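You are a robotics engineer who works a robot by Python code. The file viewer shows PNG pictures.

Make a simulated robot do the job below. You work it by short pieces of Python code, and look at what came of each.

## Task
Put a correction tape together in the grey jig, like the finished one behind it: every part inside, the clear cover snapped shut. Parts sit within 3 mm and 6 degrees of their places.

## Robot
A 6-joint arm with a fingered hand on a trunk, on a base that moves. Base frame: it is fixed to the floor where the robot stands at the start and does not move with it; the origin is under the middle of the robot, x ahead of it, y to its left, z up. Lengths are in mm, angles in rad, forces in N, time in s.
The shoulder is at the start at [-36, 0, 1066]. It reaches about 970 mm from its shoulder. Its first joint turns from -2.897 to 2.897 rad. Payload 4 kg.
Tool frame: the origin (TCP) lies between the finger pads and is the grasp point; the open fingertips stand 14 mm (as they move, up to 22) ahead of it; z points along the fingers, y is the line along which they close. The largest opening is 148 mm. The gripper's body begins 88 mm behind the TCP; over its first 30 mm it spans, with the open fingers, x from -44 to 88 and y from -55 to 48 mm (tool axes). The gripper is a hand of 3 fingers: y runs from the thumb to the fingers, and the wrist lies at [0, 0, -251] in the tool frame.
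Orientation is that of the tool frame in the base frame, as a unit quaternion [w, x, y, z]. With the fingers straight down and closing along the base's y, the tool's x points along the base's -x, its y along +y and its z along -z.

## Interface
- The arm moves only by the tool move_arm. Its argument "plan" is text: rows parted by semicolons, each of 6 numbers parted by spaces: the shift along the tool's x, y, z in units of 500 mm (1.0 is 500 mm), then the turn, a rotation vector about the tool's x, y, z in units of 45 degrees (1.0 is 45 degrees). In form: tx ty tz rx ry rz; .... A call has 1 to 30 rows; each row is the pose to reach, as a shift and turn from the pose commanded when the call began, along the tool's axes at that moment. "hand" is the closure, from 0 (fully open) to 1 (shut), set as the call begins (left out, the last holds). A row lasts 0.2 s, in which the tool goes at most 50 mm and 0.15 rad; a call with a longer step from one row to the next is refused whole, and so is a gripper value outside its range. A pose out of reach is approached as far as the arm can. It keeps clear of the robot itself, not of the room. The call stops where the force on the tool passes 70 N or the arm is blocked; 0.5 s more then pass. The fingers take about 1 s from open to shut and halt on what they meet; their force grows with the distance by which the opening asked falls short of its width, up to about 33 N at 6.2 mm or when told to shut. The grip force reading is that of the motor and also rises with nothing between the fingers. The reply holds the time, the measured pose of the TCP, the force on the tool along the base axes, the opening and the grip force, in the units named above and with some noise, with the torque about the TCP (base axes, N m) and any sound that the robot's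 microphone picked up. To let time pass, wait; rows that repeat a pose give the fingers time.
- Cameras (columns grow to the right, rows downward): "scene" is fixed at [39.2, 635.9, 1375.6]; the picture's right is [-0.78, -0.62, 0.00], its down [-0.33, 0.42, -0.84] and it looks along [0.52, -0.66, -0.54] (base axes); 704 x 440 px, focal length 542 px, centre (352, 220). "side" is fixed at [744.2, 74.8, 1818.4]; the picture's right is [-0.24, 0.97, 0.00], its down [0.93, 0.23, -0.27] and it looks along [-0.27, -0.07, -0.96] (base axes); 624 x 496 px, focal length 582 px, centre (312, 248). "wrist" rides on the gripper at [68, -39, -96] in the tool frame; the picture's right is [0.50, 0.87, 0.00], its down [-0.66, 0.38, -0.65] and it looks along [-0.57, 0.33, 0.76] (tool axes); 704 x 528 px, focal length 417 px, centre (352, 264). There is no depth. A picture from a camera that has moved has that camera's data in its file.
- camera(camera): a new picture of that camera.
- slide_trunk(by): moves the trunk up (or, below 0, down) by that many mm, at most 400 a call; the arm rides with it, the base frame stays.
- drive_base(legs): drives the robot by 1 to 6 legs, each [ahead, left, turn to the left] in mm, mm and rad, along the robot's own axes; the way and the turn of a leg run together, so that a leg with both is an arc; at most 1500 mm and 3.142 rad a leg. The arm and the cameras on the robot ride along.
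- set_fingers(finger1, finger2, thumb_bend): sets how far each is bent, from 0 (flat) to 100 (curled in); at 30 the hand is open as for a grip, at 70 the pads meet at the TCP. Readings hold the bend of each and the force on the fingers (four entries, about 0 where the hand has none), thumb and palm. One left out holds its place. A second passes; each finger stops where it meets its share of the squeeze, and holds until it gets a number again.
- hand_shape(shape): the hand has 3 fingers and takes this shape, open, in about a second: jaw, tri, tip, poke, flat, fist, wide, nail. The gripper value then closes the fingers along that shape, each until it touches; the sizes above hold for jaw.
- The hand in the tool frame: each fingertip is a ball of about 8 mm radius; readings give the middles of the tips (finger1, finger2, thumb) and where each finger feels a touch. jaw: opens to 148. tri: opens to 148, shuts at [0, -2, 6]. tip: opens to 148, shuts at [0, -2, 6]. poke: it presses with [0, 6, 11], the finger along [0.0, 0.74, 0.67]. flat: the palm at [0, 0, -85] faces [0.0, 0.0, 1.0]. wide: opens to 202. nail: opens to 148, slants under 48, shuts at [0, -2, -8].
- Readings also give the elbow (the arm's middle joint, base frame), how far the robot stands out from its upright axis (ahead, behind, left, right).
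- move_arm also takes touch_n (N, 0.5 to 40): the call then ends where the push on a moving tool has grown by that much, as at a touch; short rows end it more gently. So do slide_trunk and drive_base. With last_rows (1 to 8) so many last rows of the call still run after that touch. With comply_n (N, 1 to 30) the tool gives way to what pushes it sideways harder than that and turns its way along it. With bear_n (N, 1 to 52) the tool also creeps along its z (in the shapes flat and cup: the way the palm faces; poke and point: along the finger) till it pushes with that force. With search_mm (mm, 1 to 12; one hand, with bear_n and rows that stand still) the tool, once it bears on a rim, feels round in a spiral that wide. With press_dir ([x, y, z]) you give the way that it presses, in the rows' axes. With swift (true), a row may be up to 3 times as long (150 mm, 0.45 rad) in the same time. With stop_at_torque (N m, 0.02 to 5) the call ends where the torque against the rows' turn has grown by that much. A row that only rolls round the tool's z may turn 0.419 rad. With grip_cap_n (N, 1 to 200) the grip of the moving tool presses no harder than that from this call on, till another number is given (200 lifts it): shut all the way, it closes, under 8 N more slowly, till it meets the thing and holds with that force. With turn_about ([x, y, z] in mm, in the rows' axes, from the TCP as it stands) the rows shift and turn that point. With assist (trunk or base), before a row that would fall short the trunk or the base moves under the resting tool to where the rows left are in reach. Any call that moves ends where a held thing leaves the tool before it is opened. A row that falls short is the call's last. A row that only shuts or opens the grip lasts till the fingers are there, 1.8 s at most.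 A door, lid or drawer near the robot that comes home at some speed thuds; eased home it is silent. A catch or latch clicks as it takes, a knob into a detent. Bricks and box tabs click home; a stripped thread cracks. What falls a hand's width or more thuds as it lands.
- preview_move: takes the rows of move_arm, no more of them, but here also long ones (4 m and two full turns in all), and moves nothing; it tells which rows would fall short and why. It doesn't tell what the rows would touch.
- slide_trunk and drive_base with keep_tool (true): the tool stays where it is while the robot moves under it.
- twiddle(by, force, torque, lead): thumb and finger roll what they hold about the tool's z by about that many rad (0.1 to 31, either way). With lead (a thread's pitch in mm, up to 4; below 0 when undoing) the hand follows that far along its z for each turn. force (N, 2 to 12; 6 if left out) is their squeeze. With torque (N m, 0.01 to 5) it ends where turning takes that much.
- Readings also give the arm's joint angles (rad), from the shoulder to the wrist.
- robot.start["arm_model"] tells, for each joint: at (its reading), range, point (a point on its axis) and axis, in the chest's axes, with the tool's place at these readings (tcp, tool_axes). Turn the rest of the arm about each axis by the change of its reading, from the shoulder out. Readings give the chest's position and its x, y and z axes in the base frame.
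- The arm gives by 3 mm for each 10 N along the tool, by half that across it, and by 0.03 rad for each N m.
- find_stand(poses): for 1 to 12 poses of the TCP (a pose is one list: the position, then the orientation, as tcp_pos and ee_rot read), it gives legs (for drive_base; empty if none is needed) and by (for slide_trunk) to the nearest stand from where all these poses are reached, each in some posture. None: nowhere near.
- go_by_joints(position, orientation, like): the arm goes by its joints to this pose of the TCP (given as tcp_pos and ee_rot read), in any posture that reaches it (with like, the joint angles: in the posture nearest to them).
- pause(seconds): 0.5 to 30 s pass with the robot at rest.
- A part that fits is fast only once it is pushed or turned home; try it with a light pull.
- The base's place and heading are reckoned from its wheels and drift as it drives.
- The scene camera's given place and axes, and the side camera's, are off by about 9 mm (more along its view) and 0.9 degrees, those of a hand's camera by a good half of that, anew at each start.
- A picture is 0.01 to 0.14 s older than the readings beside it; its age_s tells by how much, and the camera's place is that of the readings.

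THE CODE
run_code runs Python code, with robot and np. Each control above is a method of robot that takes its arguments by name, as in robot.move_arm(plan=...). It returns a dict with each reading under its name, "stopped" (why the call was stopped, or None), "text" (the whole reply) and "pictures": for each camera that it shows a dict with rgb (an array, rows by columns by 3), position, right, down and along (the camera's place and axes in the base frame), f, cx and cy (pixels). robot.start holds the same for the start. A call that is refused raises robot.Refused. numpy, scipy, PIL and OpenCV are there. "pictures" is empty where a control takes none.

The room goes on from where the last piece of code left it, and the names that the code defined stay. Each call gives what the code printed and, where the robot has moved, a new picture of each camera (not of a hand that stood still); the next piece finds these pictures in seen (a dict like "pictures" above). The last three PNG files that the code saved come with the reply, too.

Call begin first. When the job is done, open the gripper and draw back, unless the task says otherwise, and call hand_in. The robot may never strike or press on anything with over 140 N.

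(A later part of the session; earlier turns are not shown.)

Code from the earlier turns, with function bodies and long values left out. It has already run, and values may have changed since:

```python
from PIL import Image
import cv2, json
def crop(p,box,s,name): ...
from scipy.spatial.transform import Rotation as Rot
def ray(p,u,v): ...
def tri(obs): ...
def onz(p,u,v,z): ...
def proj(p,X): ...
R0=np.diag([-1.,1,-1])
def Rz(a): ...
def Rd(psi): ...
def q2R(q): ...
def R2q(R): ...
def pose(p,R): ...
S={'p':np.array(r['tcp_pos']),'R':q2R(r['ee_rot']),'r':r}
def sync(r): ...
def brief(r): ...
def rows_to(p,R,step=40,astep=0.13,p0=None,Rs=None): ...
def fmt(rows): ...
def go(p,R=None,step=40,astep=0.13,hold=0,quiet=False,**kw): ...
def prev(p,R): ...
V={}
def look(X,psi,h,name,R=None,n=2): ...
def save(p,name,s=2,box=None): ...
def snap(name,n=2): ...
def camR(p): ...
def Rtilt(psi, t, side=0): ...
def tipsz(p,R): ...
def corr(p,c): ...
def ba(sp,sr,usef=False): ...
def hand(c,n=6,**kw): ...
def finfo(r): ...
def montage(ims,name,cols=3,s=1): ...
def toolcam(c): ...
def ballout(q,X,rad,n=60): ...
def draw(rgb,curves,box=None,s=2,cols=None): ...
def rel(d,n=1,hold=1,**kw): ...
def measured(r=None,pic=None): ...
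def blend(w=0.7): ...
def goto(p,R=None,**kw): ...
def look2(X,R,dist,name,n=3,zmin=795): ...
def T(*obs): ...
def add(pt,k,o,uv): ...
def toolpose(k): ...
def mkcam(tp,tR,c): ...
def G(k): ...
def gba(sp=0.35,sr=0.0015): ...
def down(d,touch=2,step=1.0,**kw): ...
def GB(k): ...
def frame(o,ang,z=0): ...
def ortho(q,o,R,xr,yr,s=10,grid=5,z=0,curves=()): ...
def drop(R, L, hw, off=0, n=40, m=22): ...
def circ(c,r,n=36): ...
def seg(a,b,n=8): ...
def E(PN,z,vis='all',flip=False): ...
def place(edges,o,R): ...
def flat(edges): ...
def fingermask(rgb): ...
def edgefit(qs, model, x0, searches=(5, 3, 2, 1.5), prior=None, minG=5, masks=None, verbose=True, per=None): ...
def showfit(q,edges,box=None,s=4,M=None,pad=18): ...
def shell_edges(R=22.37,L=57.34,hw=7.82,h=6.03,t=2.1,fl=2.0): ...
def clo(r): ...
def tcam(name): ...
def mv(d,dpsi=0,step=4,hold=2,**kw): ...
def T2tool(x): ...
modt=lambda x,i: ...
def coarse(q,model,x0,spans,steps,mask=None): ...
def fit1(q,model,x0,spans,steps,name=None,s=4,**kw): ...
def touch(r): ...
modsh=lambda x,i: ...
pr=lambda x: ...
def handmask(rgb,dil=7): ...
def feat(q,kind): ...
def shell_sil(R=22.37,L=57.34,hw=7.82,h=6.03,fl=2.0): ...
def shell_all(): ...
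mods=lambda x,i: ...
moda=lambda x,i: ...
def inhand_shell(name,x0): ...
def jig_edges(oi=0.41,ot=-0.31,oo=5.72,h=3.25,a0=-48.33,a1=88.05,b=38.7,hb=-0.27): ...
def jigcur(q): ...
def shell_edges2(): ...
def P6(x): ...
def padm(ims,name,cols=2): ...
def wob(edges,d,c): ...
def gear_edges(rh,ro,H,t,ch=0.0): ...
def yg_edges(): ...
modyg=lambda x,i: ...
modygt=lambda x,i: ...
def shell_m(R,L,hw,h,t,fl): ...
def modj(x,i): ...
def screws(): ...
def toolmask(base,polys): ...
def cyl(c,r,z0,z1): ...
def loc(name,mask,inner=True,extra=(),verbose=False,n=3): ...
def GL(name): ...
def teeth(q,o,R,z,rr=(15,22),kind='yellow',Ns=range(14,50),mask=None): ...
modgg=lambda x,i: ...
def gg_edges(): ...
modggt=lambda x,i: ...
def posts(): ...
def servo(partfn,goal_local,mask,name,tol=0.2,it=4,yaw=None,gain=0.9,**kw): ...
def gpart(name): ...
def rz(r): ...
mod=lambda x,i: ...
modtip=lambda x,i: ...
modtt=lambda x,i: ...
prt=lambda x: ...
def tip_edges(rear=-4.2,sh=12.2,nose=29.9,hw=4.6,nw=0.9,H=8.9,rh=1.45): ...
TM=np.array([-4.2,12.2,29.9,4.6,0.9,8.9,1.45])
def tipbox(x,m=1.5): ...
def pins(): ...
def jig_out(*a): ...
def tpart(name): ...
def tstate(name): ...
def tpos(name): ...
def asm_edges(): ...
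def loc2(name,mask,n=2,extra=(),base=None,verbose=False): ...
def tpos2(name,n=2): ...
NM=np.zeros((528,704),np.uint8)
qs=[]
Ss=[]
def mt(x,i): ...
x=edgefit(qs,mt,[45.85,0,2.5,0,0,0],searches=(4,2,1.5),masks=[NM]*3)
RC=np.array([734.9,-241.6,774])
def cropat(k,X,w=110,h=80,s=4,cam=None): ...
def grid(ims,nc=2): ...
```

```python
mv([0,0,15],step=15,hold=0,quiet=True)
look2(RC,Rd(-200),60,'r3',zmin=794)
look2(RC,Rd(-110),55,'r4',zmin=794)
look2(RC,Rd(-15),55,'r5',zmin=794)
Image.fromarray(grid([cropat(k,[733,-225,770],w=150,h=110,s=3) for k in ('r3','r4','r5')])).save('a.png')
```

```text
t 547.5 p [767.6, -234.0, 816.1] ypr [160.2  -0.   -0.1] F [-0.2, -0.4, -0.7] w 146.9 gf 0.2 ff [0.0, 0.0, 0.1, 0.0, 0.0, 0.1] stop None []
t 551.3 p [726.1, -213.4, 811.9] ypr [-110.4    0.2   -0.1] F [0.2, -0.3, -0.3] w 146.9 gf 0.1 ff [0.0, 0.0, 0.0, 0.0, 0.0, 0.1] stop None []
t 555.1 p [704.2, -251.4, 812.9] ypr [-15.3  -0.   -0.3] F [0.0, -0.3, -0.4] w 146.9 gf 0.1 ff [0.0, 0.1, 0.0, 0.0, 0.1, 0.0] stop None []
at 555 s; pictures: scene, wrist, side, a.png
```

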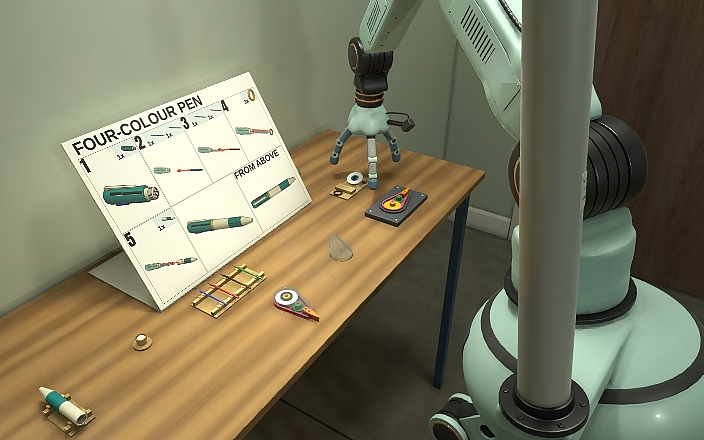

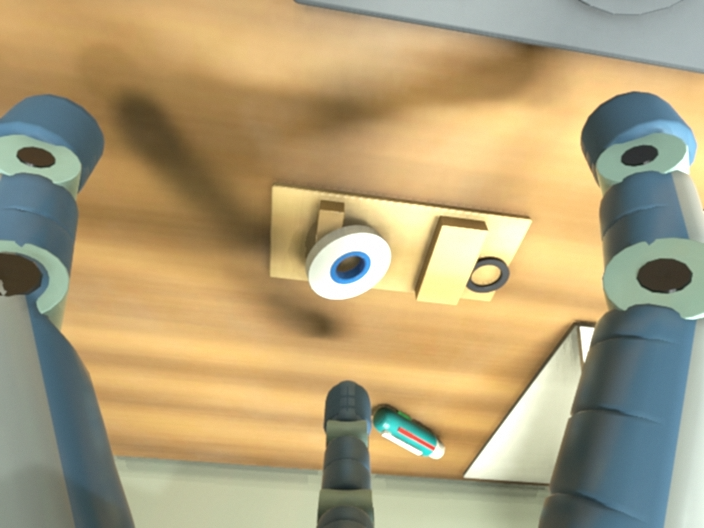

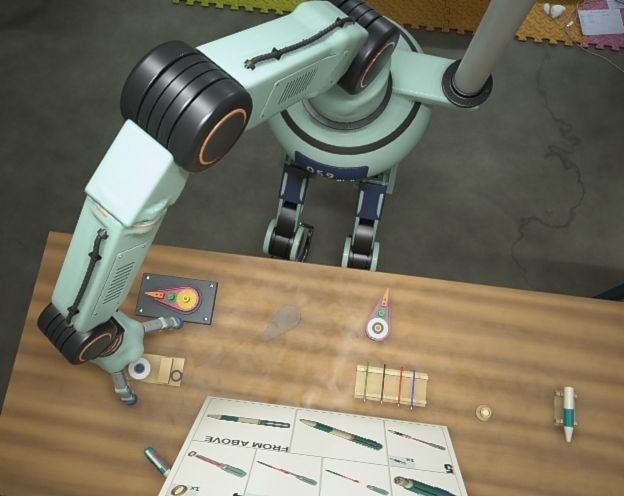

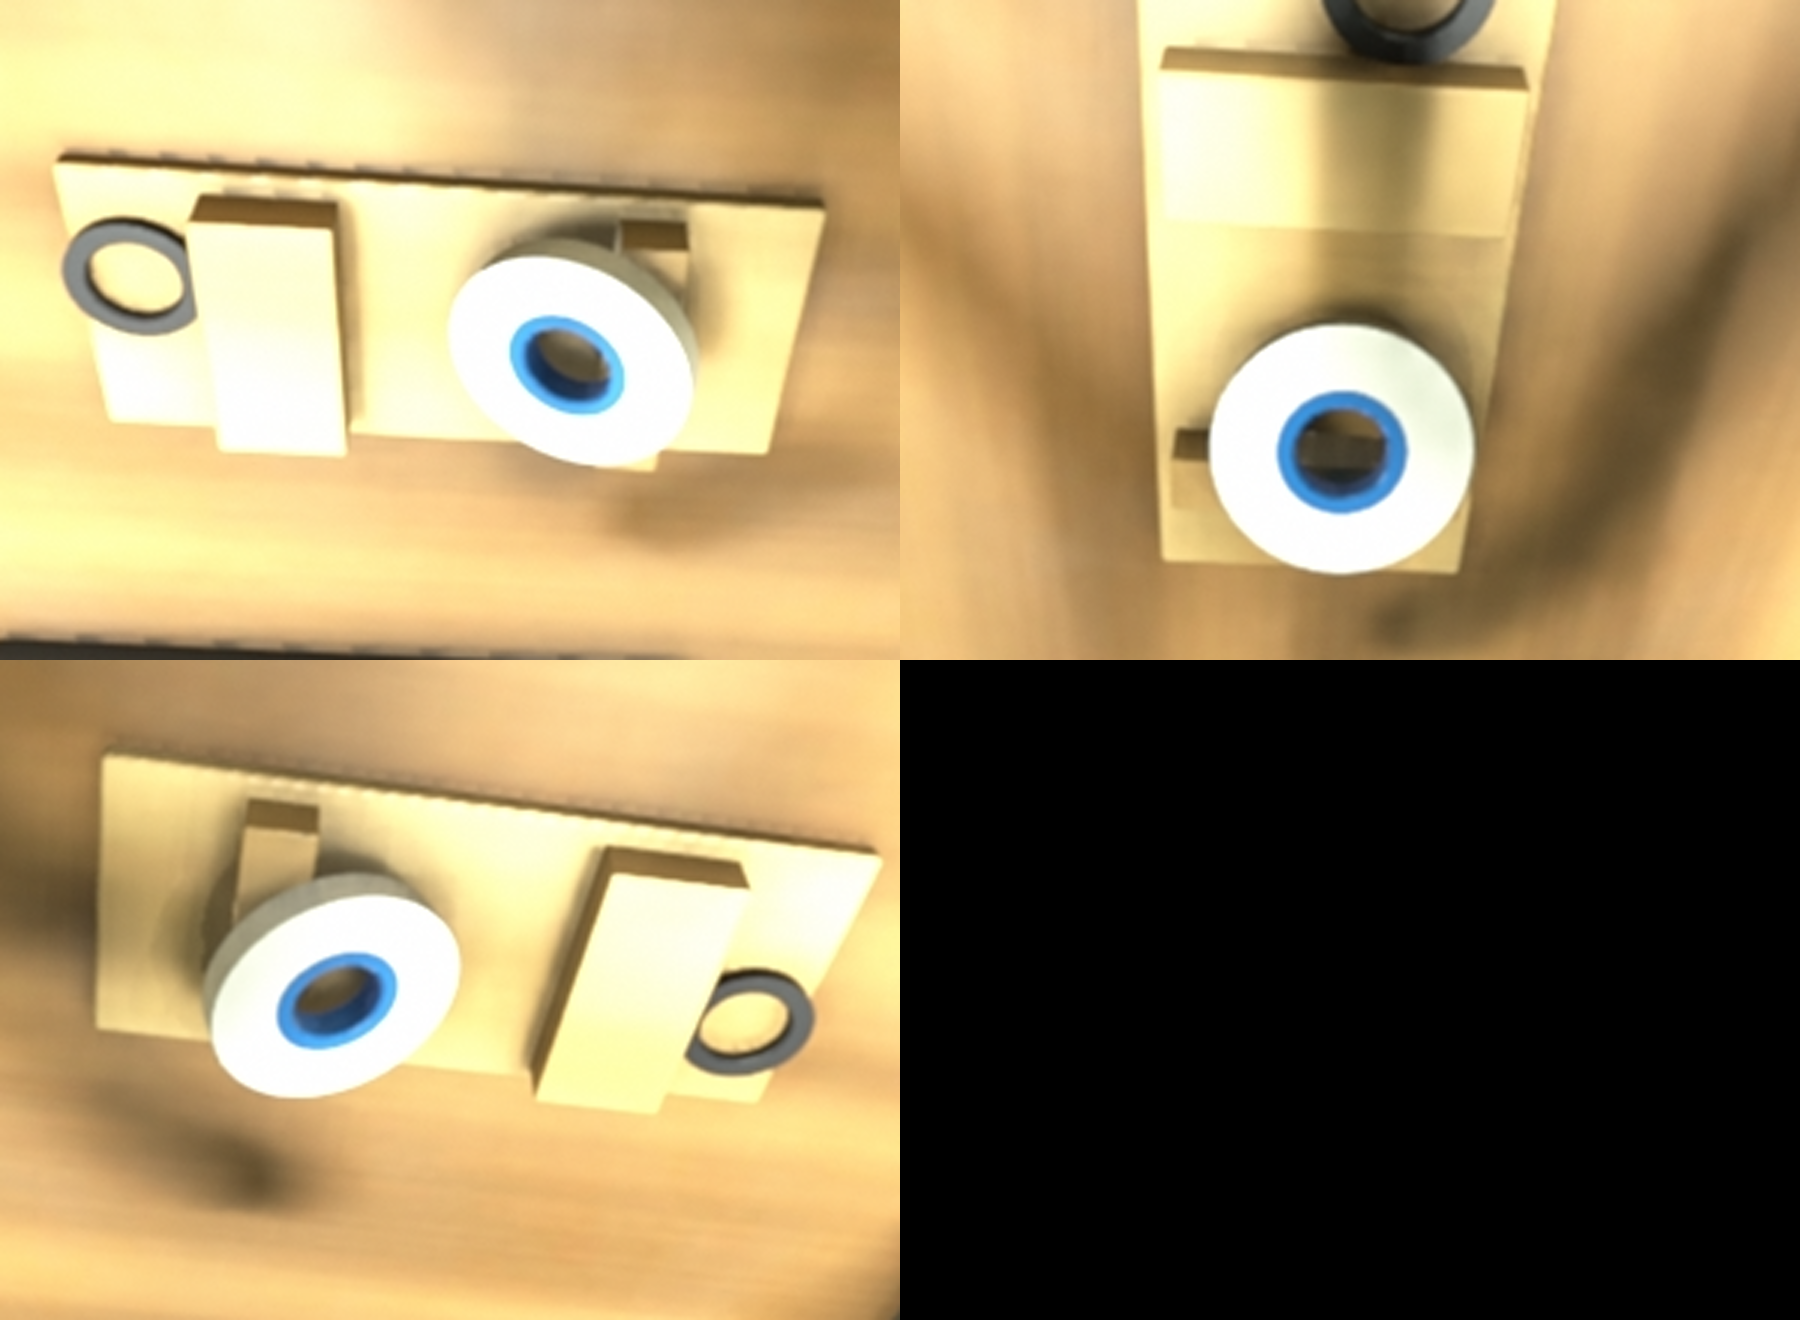

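```python
def reel_edges(R=18.2,Rb=9.0,Ri=6.7,H=5.0):
    return [E(circ((0,0),R,60),0),E(circ((0,0),Rb,36),0),E(circ((0,0),Ri,30),0),E(circ((0,0),R,60),-H,'front'),E(circ((0,0),Ri,30),-H,'front',True)]
def Rxy(a,b): return Rot.from_rotvec(np.radians([a,b,0])).as_matrix()
ks=['r3','r4','r5','r0','r2']; qs=[G(k) for k in ks]
def mr(x,i):
    return place(reel_edges(*x[5:9]),x[:3]+x[9+3*i:12+3*i],Rxy(x[3],x[4]))
x0=np.r_[734.9,-241.6,776,-25,-3,18.2,9,6.7,5,np.zeros(15)]
for i,q in enumerate(qs):
    d=coarse(q,lambda d,j:place(reel_edges(),x0[:3]+[d[0],d[1],0],Rxy(-25,-3)),[0,0],(4,4),(0.4,0.4),mask=NM); x0[9+3*i:11+3*i]=d
xr=edgefit(qs,mr,x0,searches=(4,3,2,1.5),masks=[NM]*5,prior=lambda x:x[9:]/0.25)
Image.fromarray(grid([showfit(qs[i],mr(xr,i),M=edgefit.M[i],s=5) for i in range(5)],3)).save('a.png')
def ring_edges(R=10,Ri=6.7,H=2):
    return [E(circ((0,0),R,48),0,'both'),E(circ((0,0),Ri,36),0,'all'),E(circ((0,0),R,48),-H,'front'),E(circ((0,0),Ri,36),-H,'front',True)]
offs=xr[9:].reshape(5,3)
def mg(x,i): return place(ring_edges(*x[3:6]),x[:3]+offs[i]+np.r_[x[6+2*i:8+2*i],0],np.eye(3))
xk=edgefit(qs,mg,np.r_[731.6,-177,766.5,10,6.7,2,np.zeros(10)],searches=(3,2,1.5),masks=[NM]*5,prior=lambda x:x[6:]/0.15)
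Image.fromarray(grid([showfit(qs[i],mg(xk,i),M=edgefit.M[i],s=6) for i in range(5)],3)).save('b.png')
```

```text
fit [ 734.64 -241.88  776.11  -20.32   -2.36   18.92    9.08    6.6     4.91    0.21   -0.17    0.38   -0.07   -0.38   -0.52   -0.03    0.29   -0.54
    1.29    1.11    0.02   -0.21    0.03    0.17] n [156, 139, 160, 159, 155] medres 0.27 px
fit [ 731.36 -177.56  765.62   10.85    6.53    0.22   -0.08   -0.32    0.07    0.11   -0.02    0.02   -0.01    0.03    0.03   -0.03] n [99, 95, 94, 110, 86] medres 0.28 px
at 555 s; pictures: a.png, b.png
```

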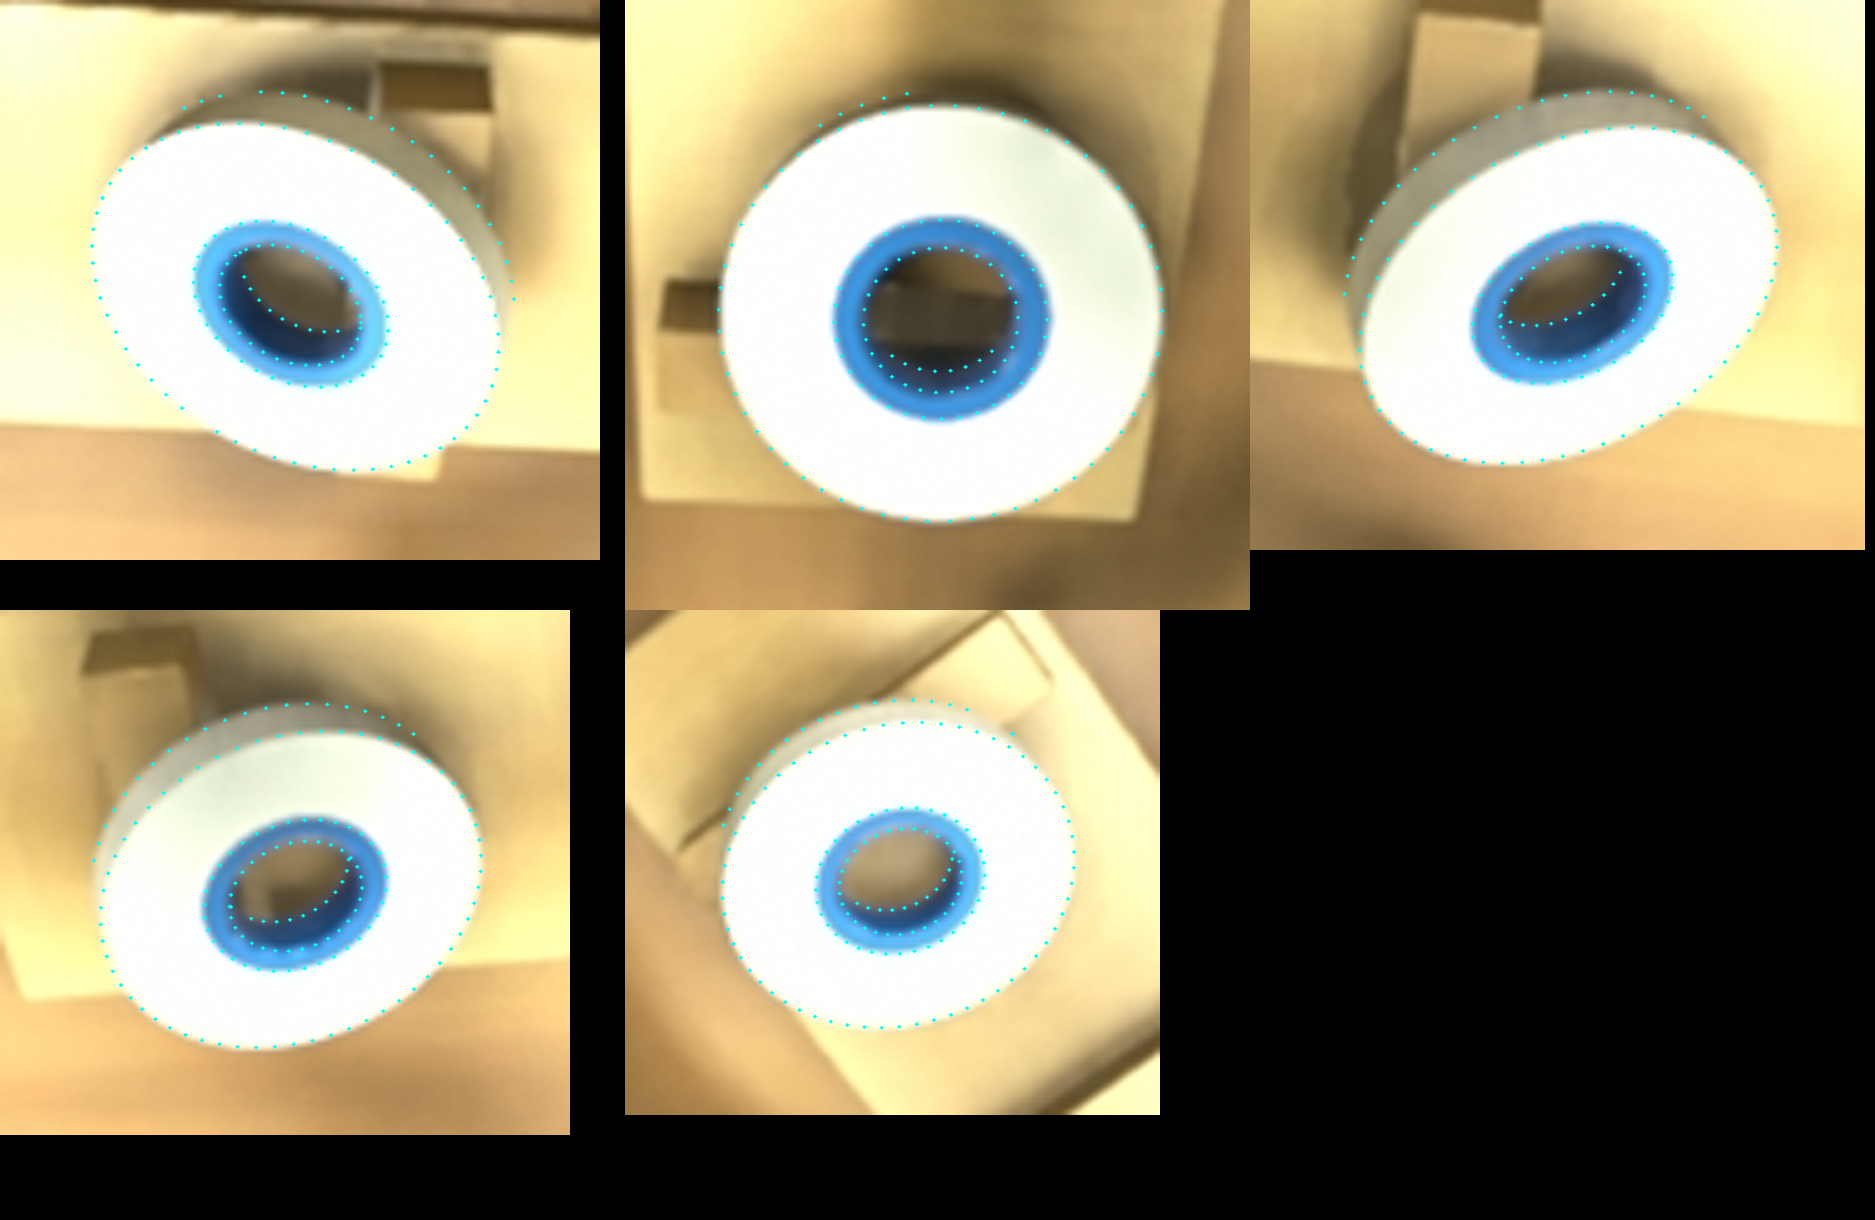

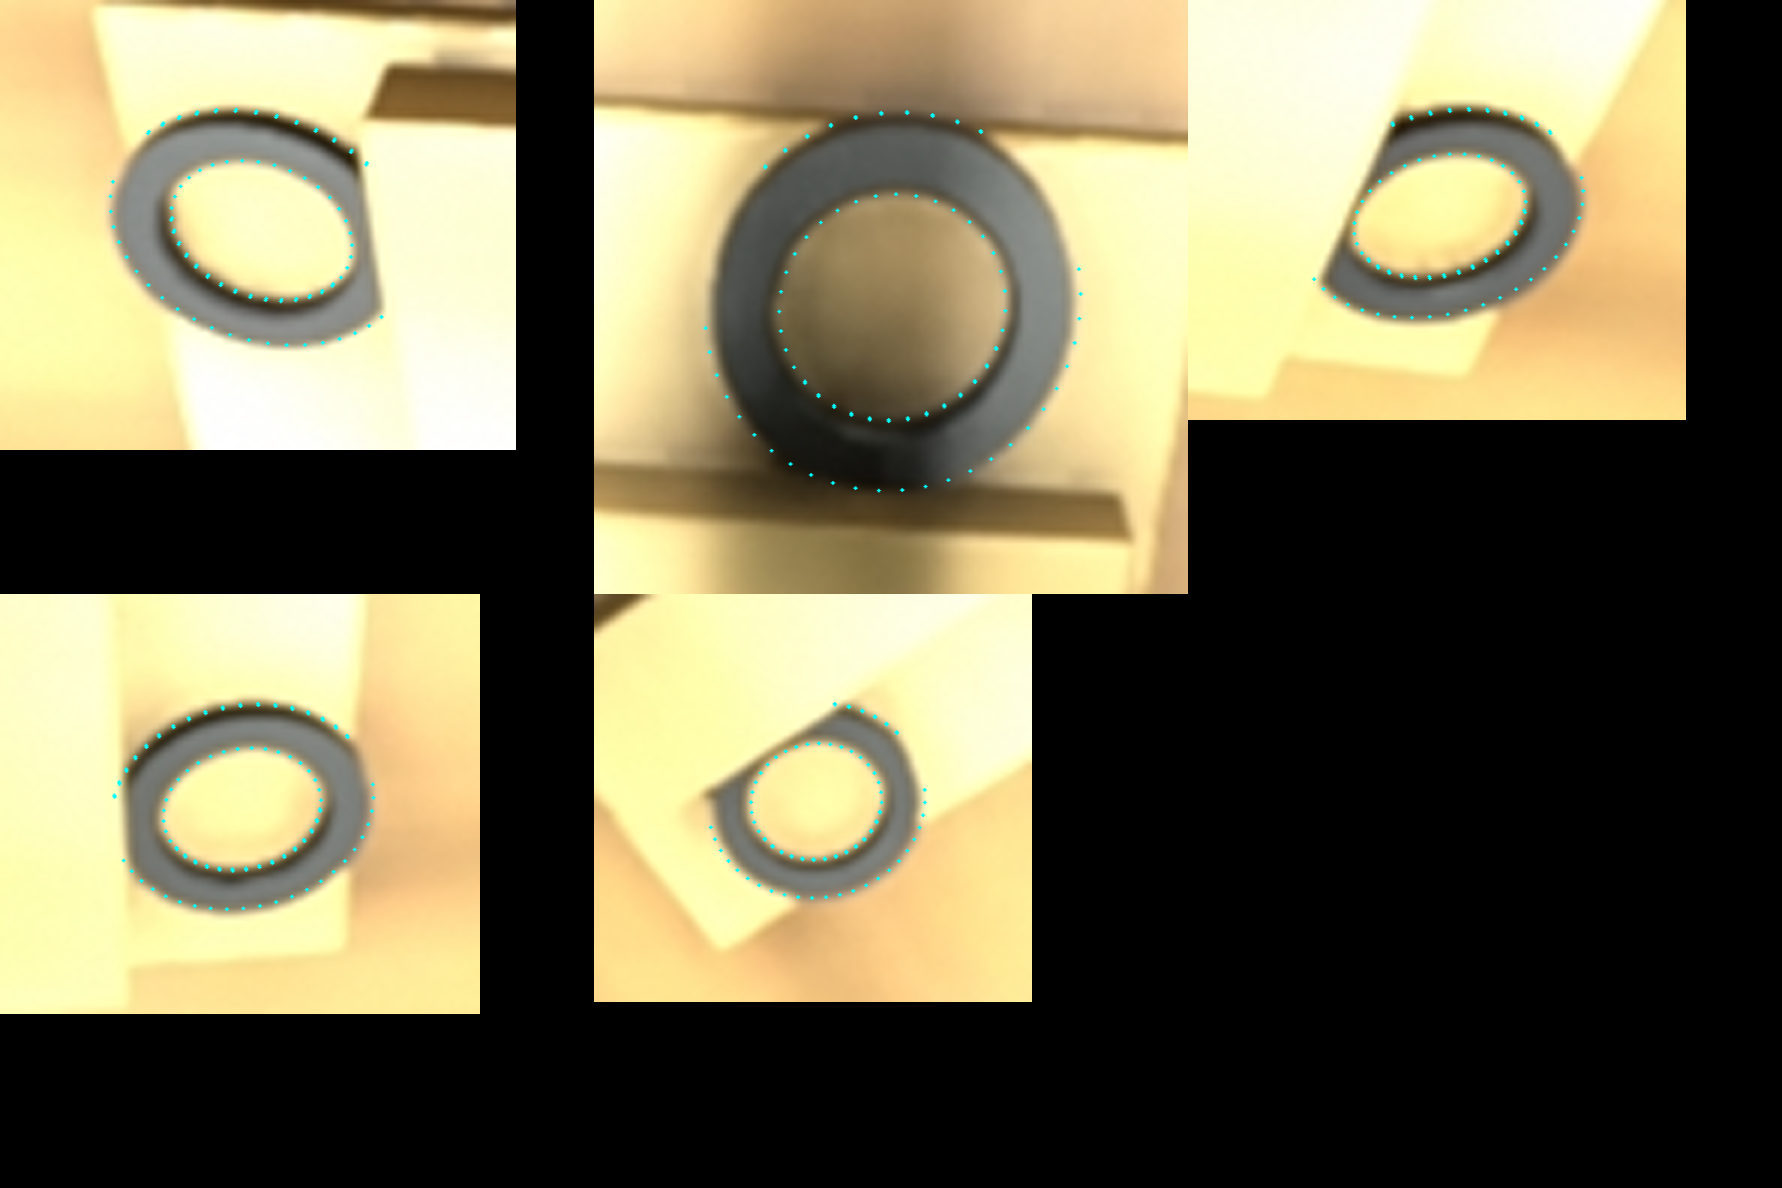

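```python
RM=xr[5:9].copy(); RT=xr[:3].copy(); RR=Rxy(xr[3],xr[4]); rn=RR[:,2]; print(rn)
Rg=RR@Rd(6.6)
pg=RT-4.8*rn
print(pg, Rg[:,2])
r=hand(clo(29),n=5); print(r['shape'],r['fingertips'])
pp=pg+40*rn
rows=rows_to(pp,Rg,40,0.13); print(robot.preview_move(plan=fmt(rows))['text'])
goto(pp,Rg)
goto(pg+16*rn,Rg,step=8)
snap('r6',3)
def mrt(x,i):
    return place(reel_edges(*RM),np.array(x[:3]),R0@Rxy(x[3],x[4]))
tp,tR=toolpose('r6'); x0=np.r_[tR.T@(RT-tp),0,0]; print(x0)
x=fit1(tcam('r6'),mrt,x0,(3,3),(0.4,0.4),name='a.png',s=6)
```

```text
[-0.04  0.35  0.94]
[ 734.84 -243.55  771.61] [ 0.04 -0.35 -0.94]
nail [[25.1, 14.2, -8.7], [-24.2, 14.2, -7.9], [-0.3, -28.4, -8.8]]
every row is in reach
fingertips at the last pose, as now bent (base frame): [[708.0, -217.0, 812.0], [757.0, -211.0, 812.0], [737.0, -254.0, 827.0]]
t 560.5 p [733.1, -229.4, 806.9] ypr [  6.5  -0.2 -20.7] F [-0.2, 1.1, 0.8] w 40.4 gf 0.0 ff [0.0, 0.0, 0.0, 0.0, 0.0, 0.1] stop None []
t 562.3 p [734.0, -238.0, 786.7] ypr [  6.9   0.1 -20.3] F [0.0, -1.1, 0.3] w 40.4 gf 0.1 ff [0.0, 0.0, 0.0, 0.0, 0.0, 0.0] stop None []
[-0.34  0.16 11.18  0.    0.  ]
fit [-2.06  0.5  13.26  0.03 -0.4 ] n [143] medres 0.30 px
at 562 s; pictures: scene, wrist, side, a.png
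```

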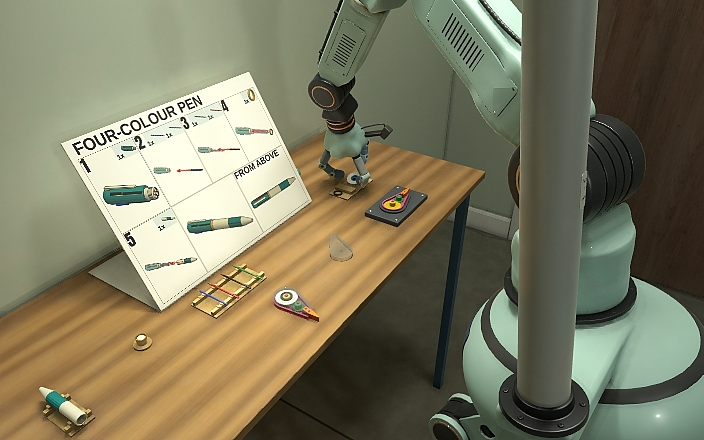

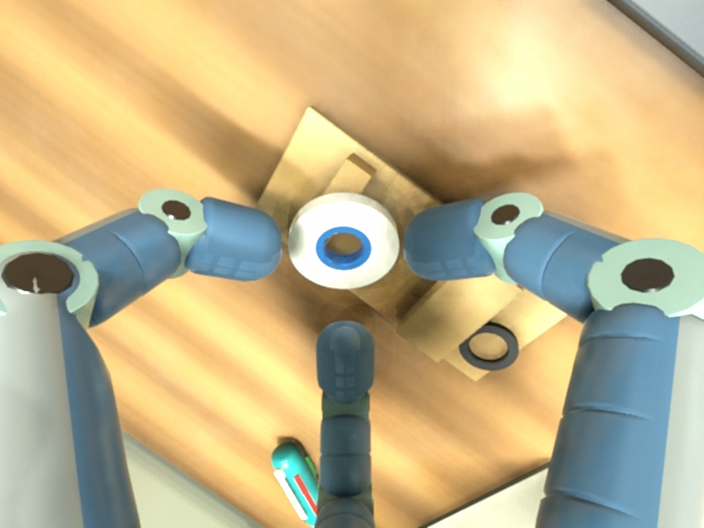

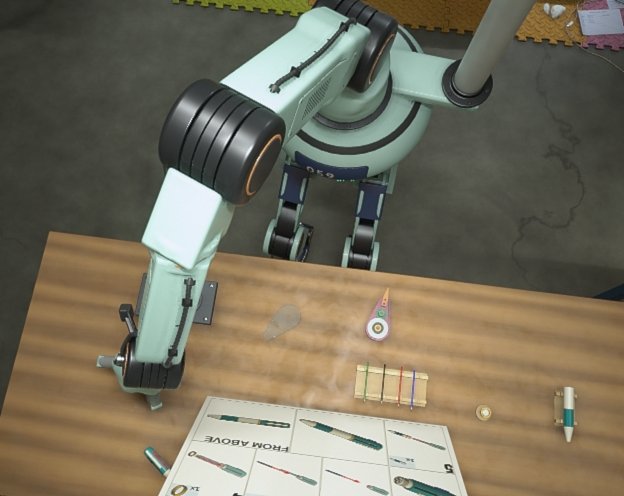

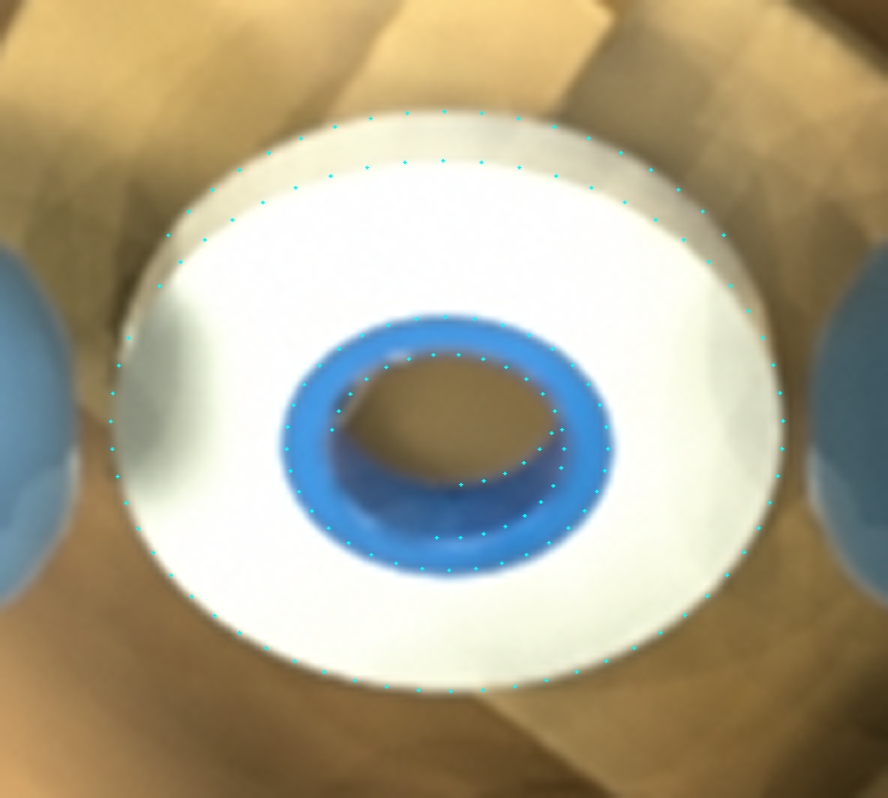

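```python
def mrt2(x,i): return place(reel_edges(*x[5:9]),np.array(x[:3]),R0@Rxy(x[3],x[4]))
x=edgefit([tcam('r6')],mrt2,np.r_[-0.5,-0.4,11.2,0,0,18.55,9.1,6.7,4.9],searches=(2,1.5),prior=lambda x:[(x[2]-11.2)/0.02])
RM=x[5:9].copy()
def along(d,touch=2,step=1.0,**kw):
    d=np.array(d,float); n=int(np.ceil(np.linalg.norm(d)/step)); assert n<=28
    rows=[np.r_[d/500*(i+1)/n,0,0,0] for i in range(n)]; rows+=[rows[-1]]*2
    r=robot.move_arm(plan=fmt(rows),touch_n=touch,**kw); S['r']=r
    if r['stopped']: S['p']=measured()[0]
    else: S['p']=S['p']+S['R']@d
    brief(r); return r
along([x[0],x[1],15.5],touch=2.5,step=1.5)
snap('r7',3); tp,tR=toolpose('r7'); x0=np.r_[tR.T@(RT-tp),0,0]; print(x0)
x=fit1(tcam('r7'),mrt,x0,(3,3),(0.4,0.4),name='a.png',s=6)
```

```text
fit [-0.7  -0.26 11.2   0.03 -0.37 18.51  9.2   6.63  5.08] n [144] medres 0.11 px
t 565.1 p [736.0, -244.0, 771.9] ypr [  7.   -0.  -20.3] F [0.2, -1.0, -0.2] w 40.4 gf 0.0 ff [0.1, 0.0, 0.1, 0.0, 0.0, 0.0] stop None []
[ 0.8   0.3  -4.21  0.    0.  ]
fit [ 0.52  0.17 -5.06 -0.2  -0.04] n [138] medres 0.12 px
at 565 s; pictures: scene, wrist, side, a.png
```

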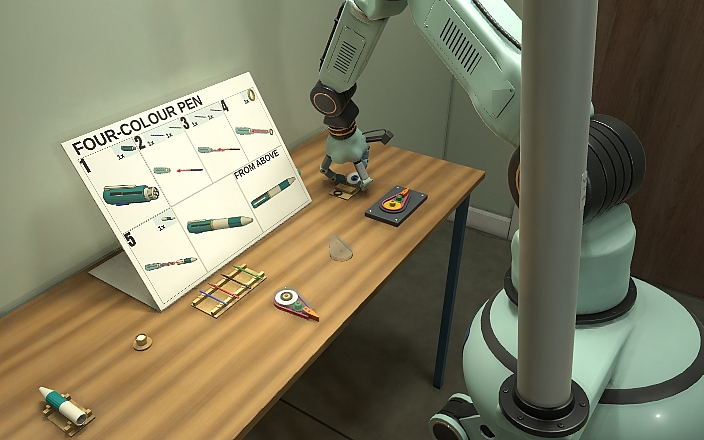

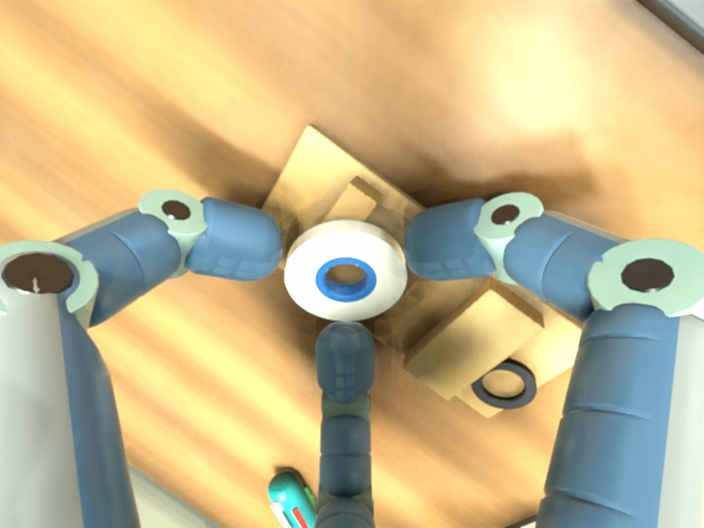

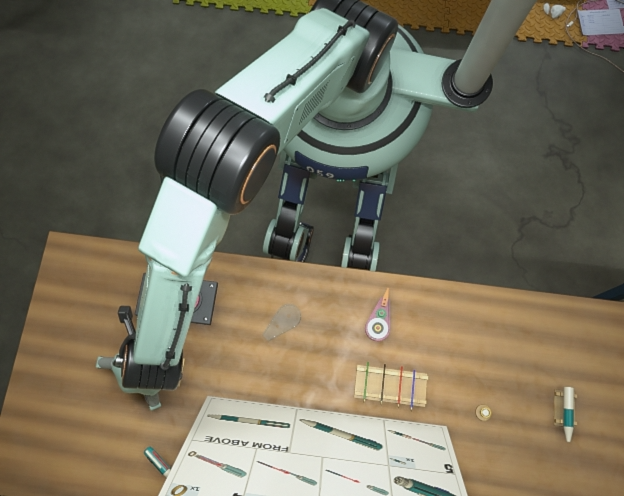

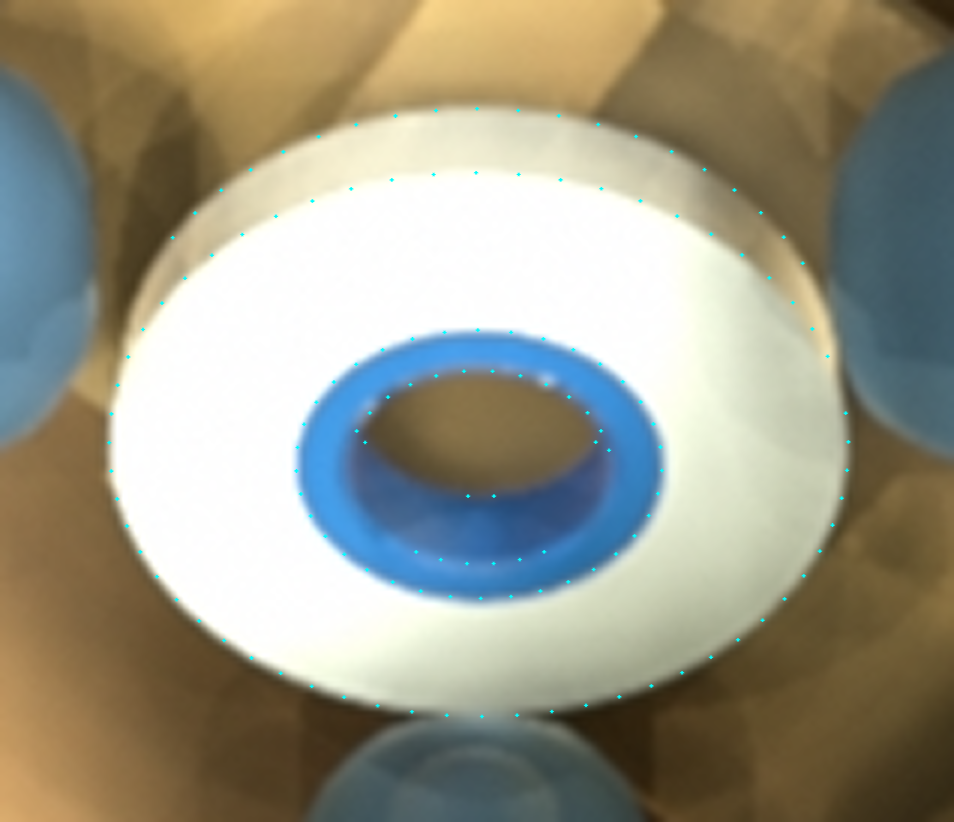

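```python
r=hand(1.0,n=10,grip_cap_n=4); brief(r); print(r['fingertips'])
snap('r8',2); x=fit1(tcam('r8'),mrt,x,(2,2),(0.4,0.4),name='a.png',s=6)
```

```text
t 567.7 p [735.0, -244.5, 772.6] ypr [  7.   -0.  -20.3] F [0.5, 0.9, 2.4] w 31.8 gf 4.0 ff [1.9, 2.8, 0.0, 0.0, 2.5, 0.1] stop None ['touch: [[16.9, 7.0, -2.5], [-15.1, 10.2, -2.7], [-2.0, -19.3, -3.2]]']
[[19.8, 10.7, -9.0], [-19.9, 10.1, -8.8], [0.0, -24.2, -8.8]]
fit [ 0.68 -1.16 -4.47 -1.82  0.19] n [108] medres 0.12 px
at 568 s; pictures: scene, wrist, side, a.png
```

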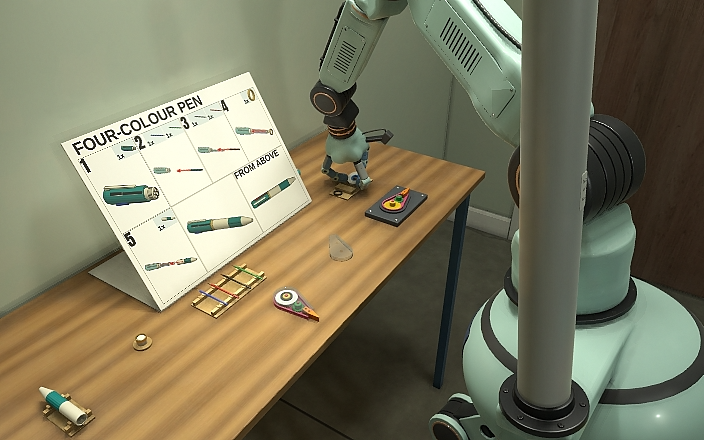

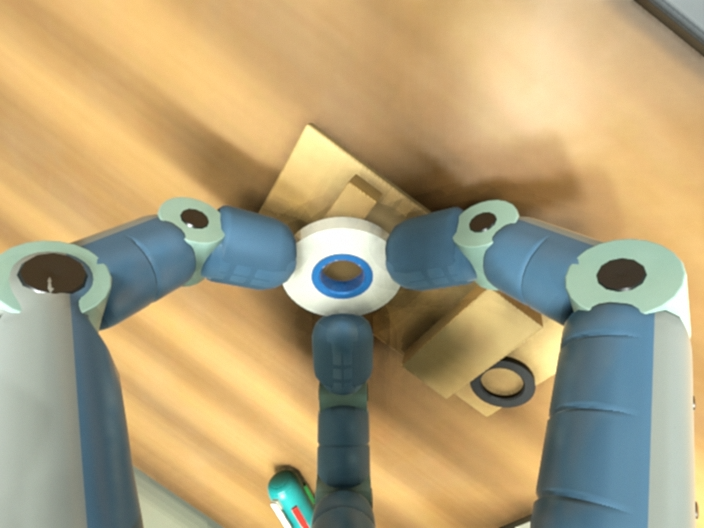

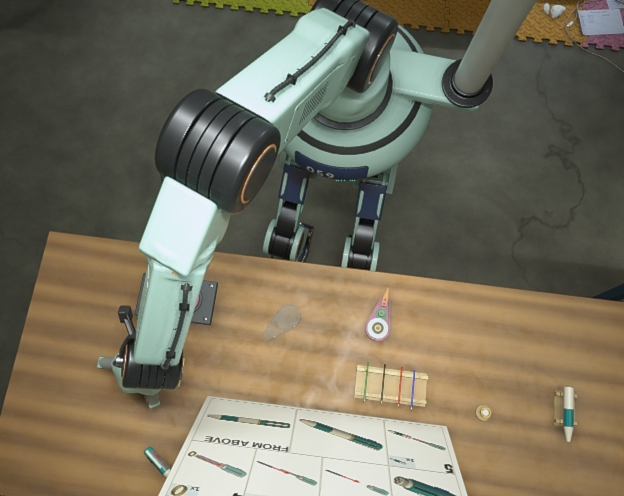

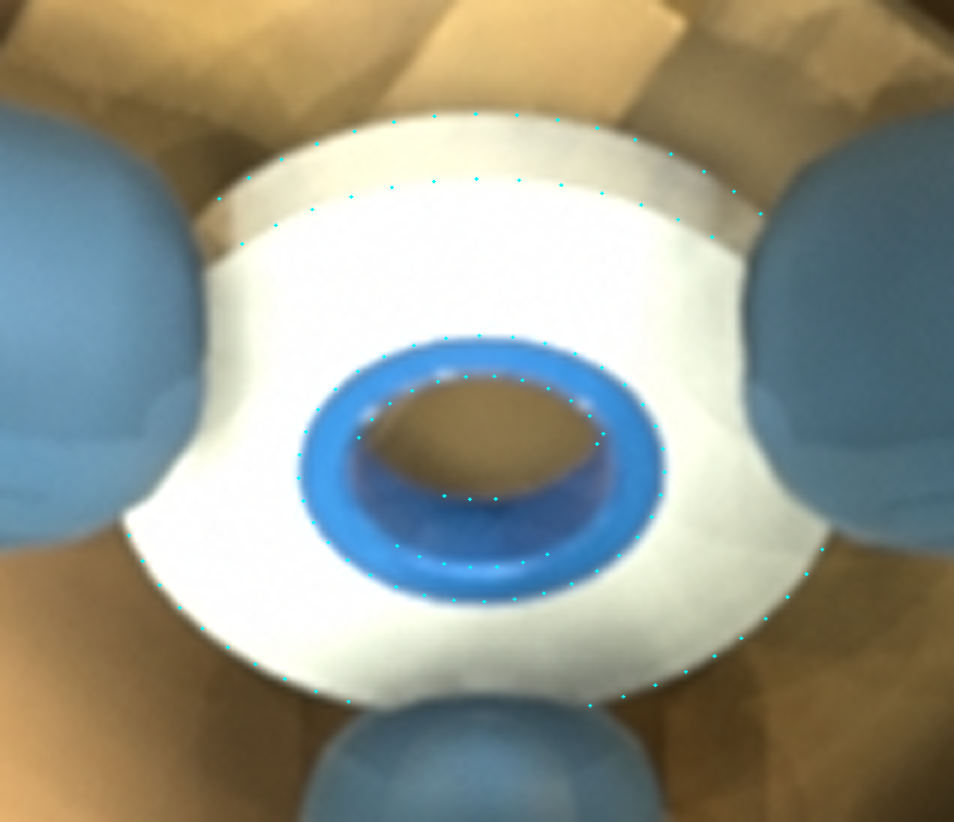

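```python
r=go(S['p']+3*rn,step=1,hold=3)
snap('r9',2); x=fit1(tcam('r9'),mrt,x,(2,2),(0.4,0.4),s=6)
r=robot.pause(seconds=3); S['r']=r; brief(r)
snap('r10',2); x=fit1(tcam('r10'),mrt,x,(2,2),(0.4,0.4),name='a.png',s=6)
```

```text
t 569.2 p [736.4, -242.4, 774.1] ypr [  7.    0.1 -20.3] F [0.1, 0.3, -0.3] w 30.3 gf 3.7 ff [2.7, 2.3, 0.0, 0.1, 3.1, 0.0] stop None ['touch: [[16.0, 8.2, -1.7], [-16.0, 6.9, -0.2], [1.9, -19.3, -1.1]]']
fit [ 0.86 -0.96 -3.06 -2.14 -0.42] n [108] medres 0.11 px
t 572.2 p [736.4, -242.4, 774.1] ypr [  7.    0.1 -20.3] F [-1.1, 0.4, -1.0] w 30.3 gf 4.0 ff [2.8, 2.4, 0.0, 0.0, 3.3, 0.0] stop None ['touch: [[14.9, 8.7, -1.1], [-16.5, 6.5, -0.7], [1.2, -18.4, -0.3]]']
fit [ 0.81 -1.02 -2.91 -1.88 -0.44] n [109] medres 0.11 px
at 572 s; pictures: scene, wrist, side, a.png
```

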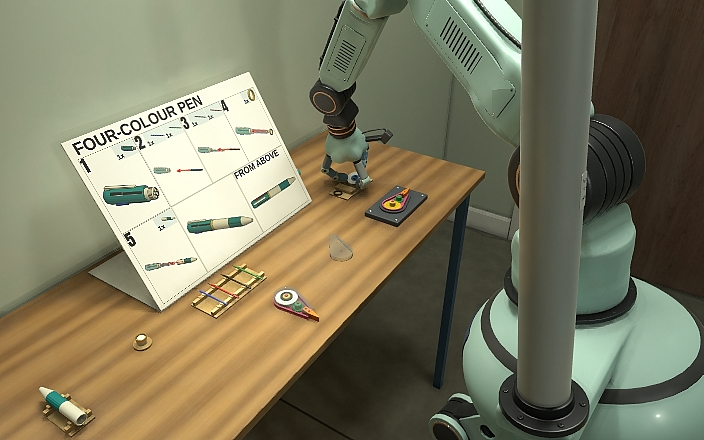

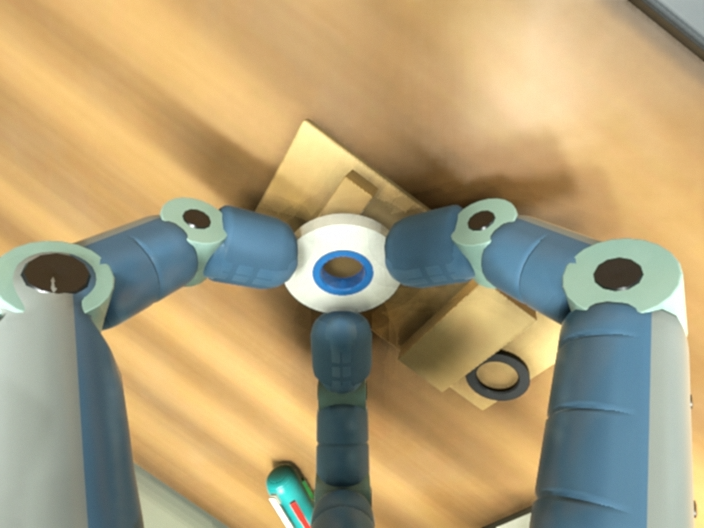

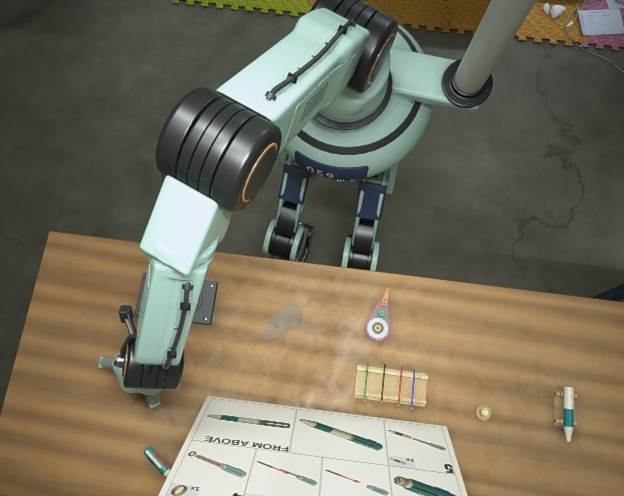

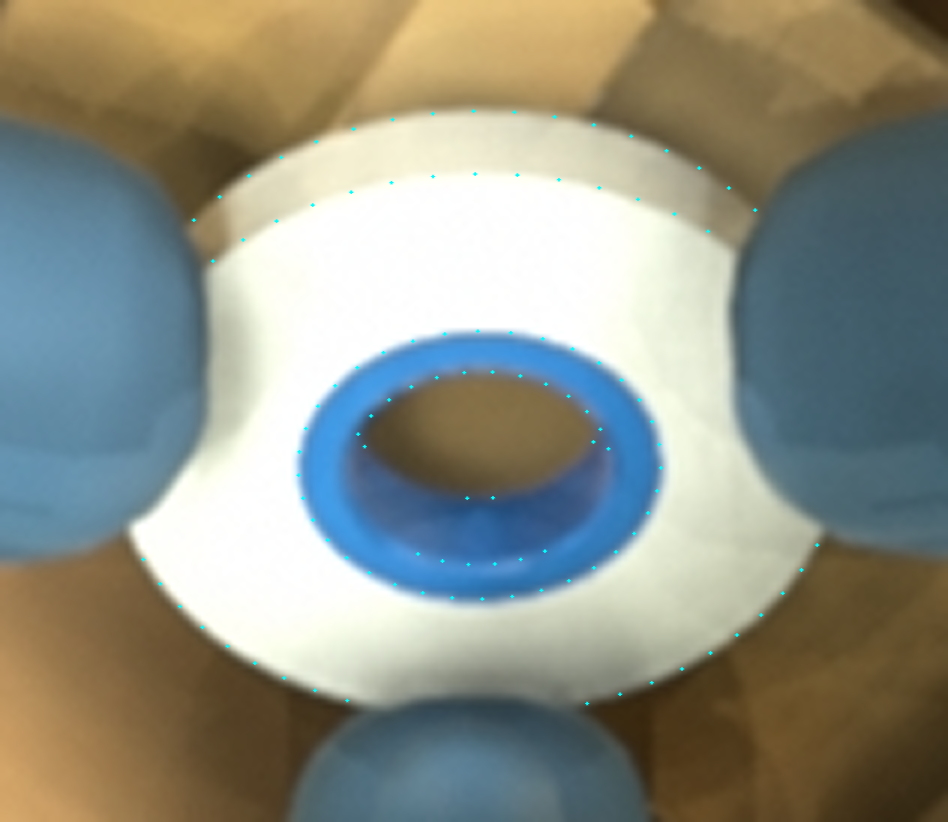

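```python
r=go(S['p']+4*rn,step=1,hold=3)
snap('r9',2); x=fit1(tcam('r9'),mrt,x,(2,2),(0.4,0.4),s=6)
r=robot.pause(seconds=5); S['r']=r; brief(r)
snap('r10',2); x=fit1(tcam('r10'),mrt,x,(2,2),(0.4,0.4),s=6)
```

```text
t 573.7 p [735.2, -240.6, 779.1] ypr [  7.    0.1 -20.3] F [-0.7, 0.7, -0.5] w 30.3 gf 4.1 ff [2.8, 2.4, 0.1, 0.1, 3.4, 0.0] stop None ['touch: [[15.2, 9.2, -0.3], [-16.0, 7.0, -0.7], [0.7, -19.6, -1.4]]']
fit [ 0.98 -1.11 -3.14 -2.03 -0.2 ] n [108] medres 0.12 px
t 578.7 p [735.2, -240.6, 779.1] ypr [  7.    0.1 -20.3] F [-0.2, 0.5, 0.6] w 29.8 gf 4.2 ff [2.7, 2.8, 0.0, 0.0, 2.8, 0.0] stop None ['touch: [[15.4, 9.0, -1.4], [-15.7, 6.9, -0.3], [2.4, -19.1, -0.9]]']
fit [ 0.61 -1.23 -2.98 -1.58  1.76] n [106] medres 0.15 px
at 579 s; pictures: scene, wrist, side
```

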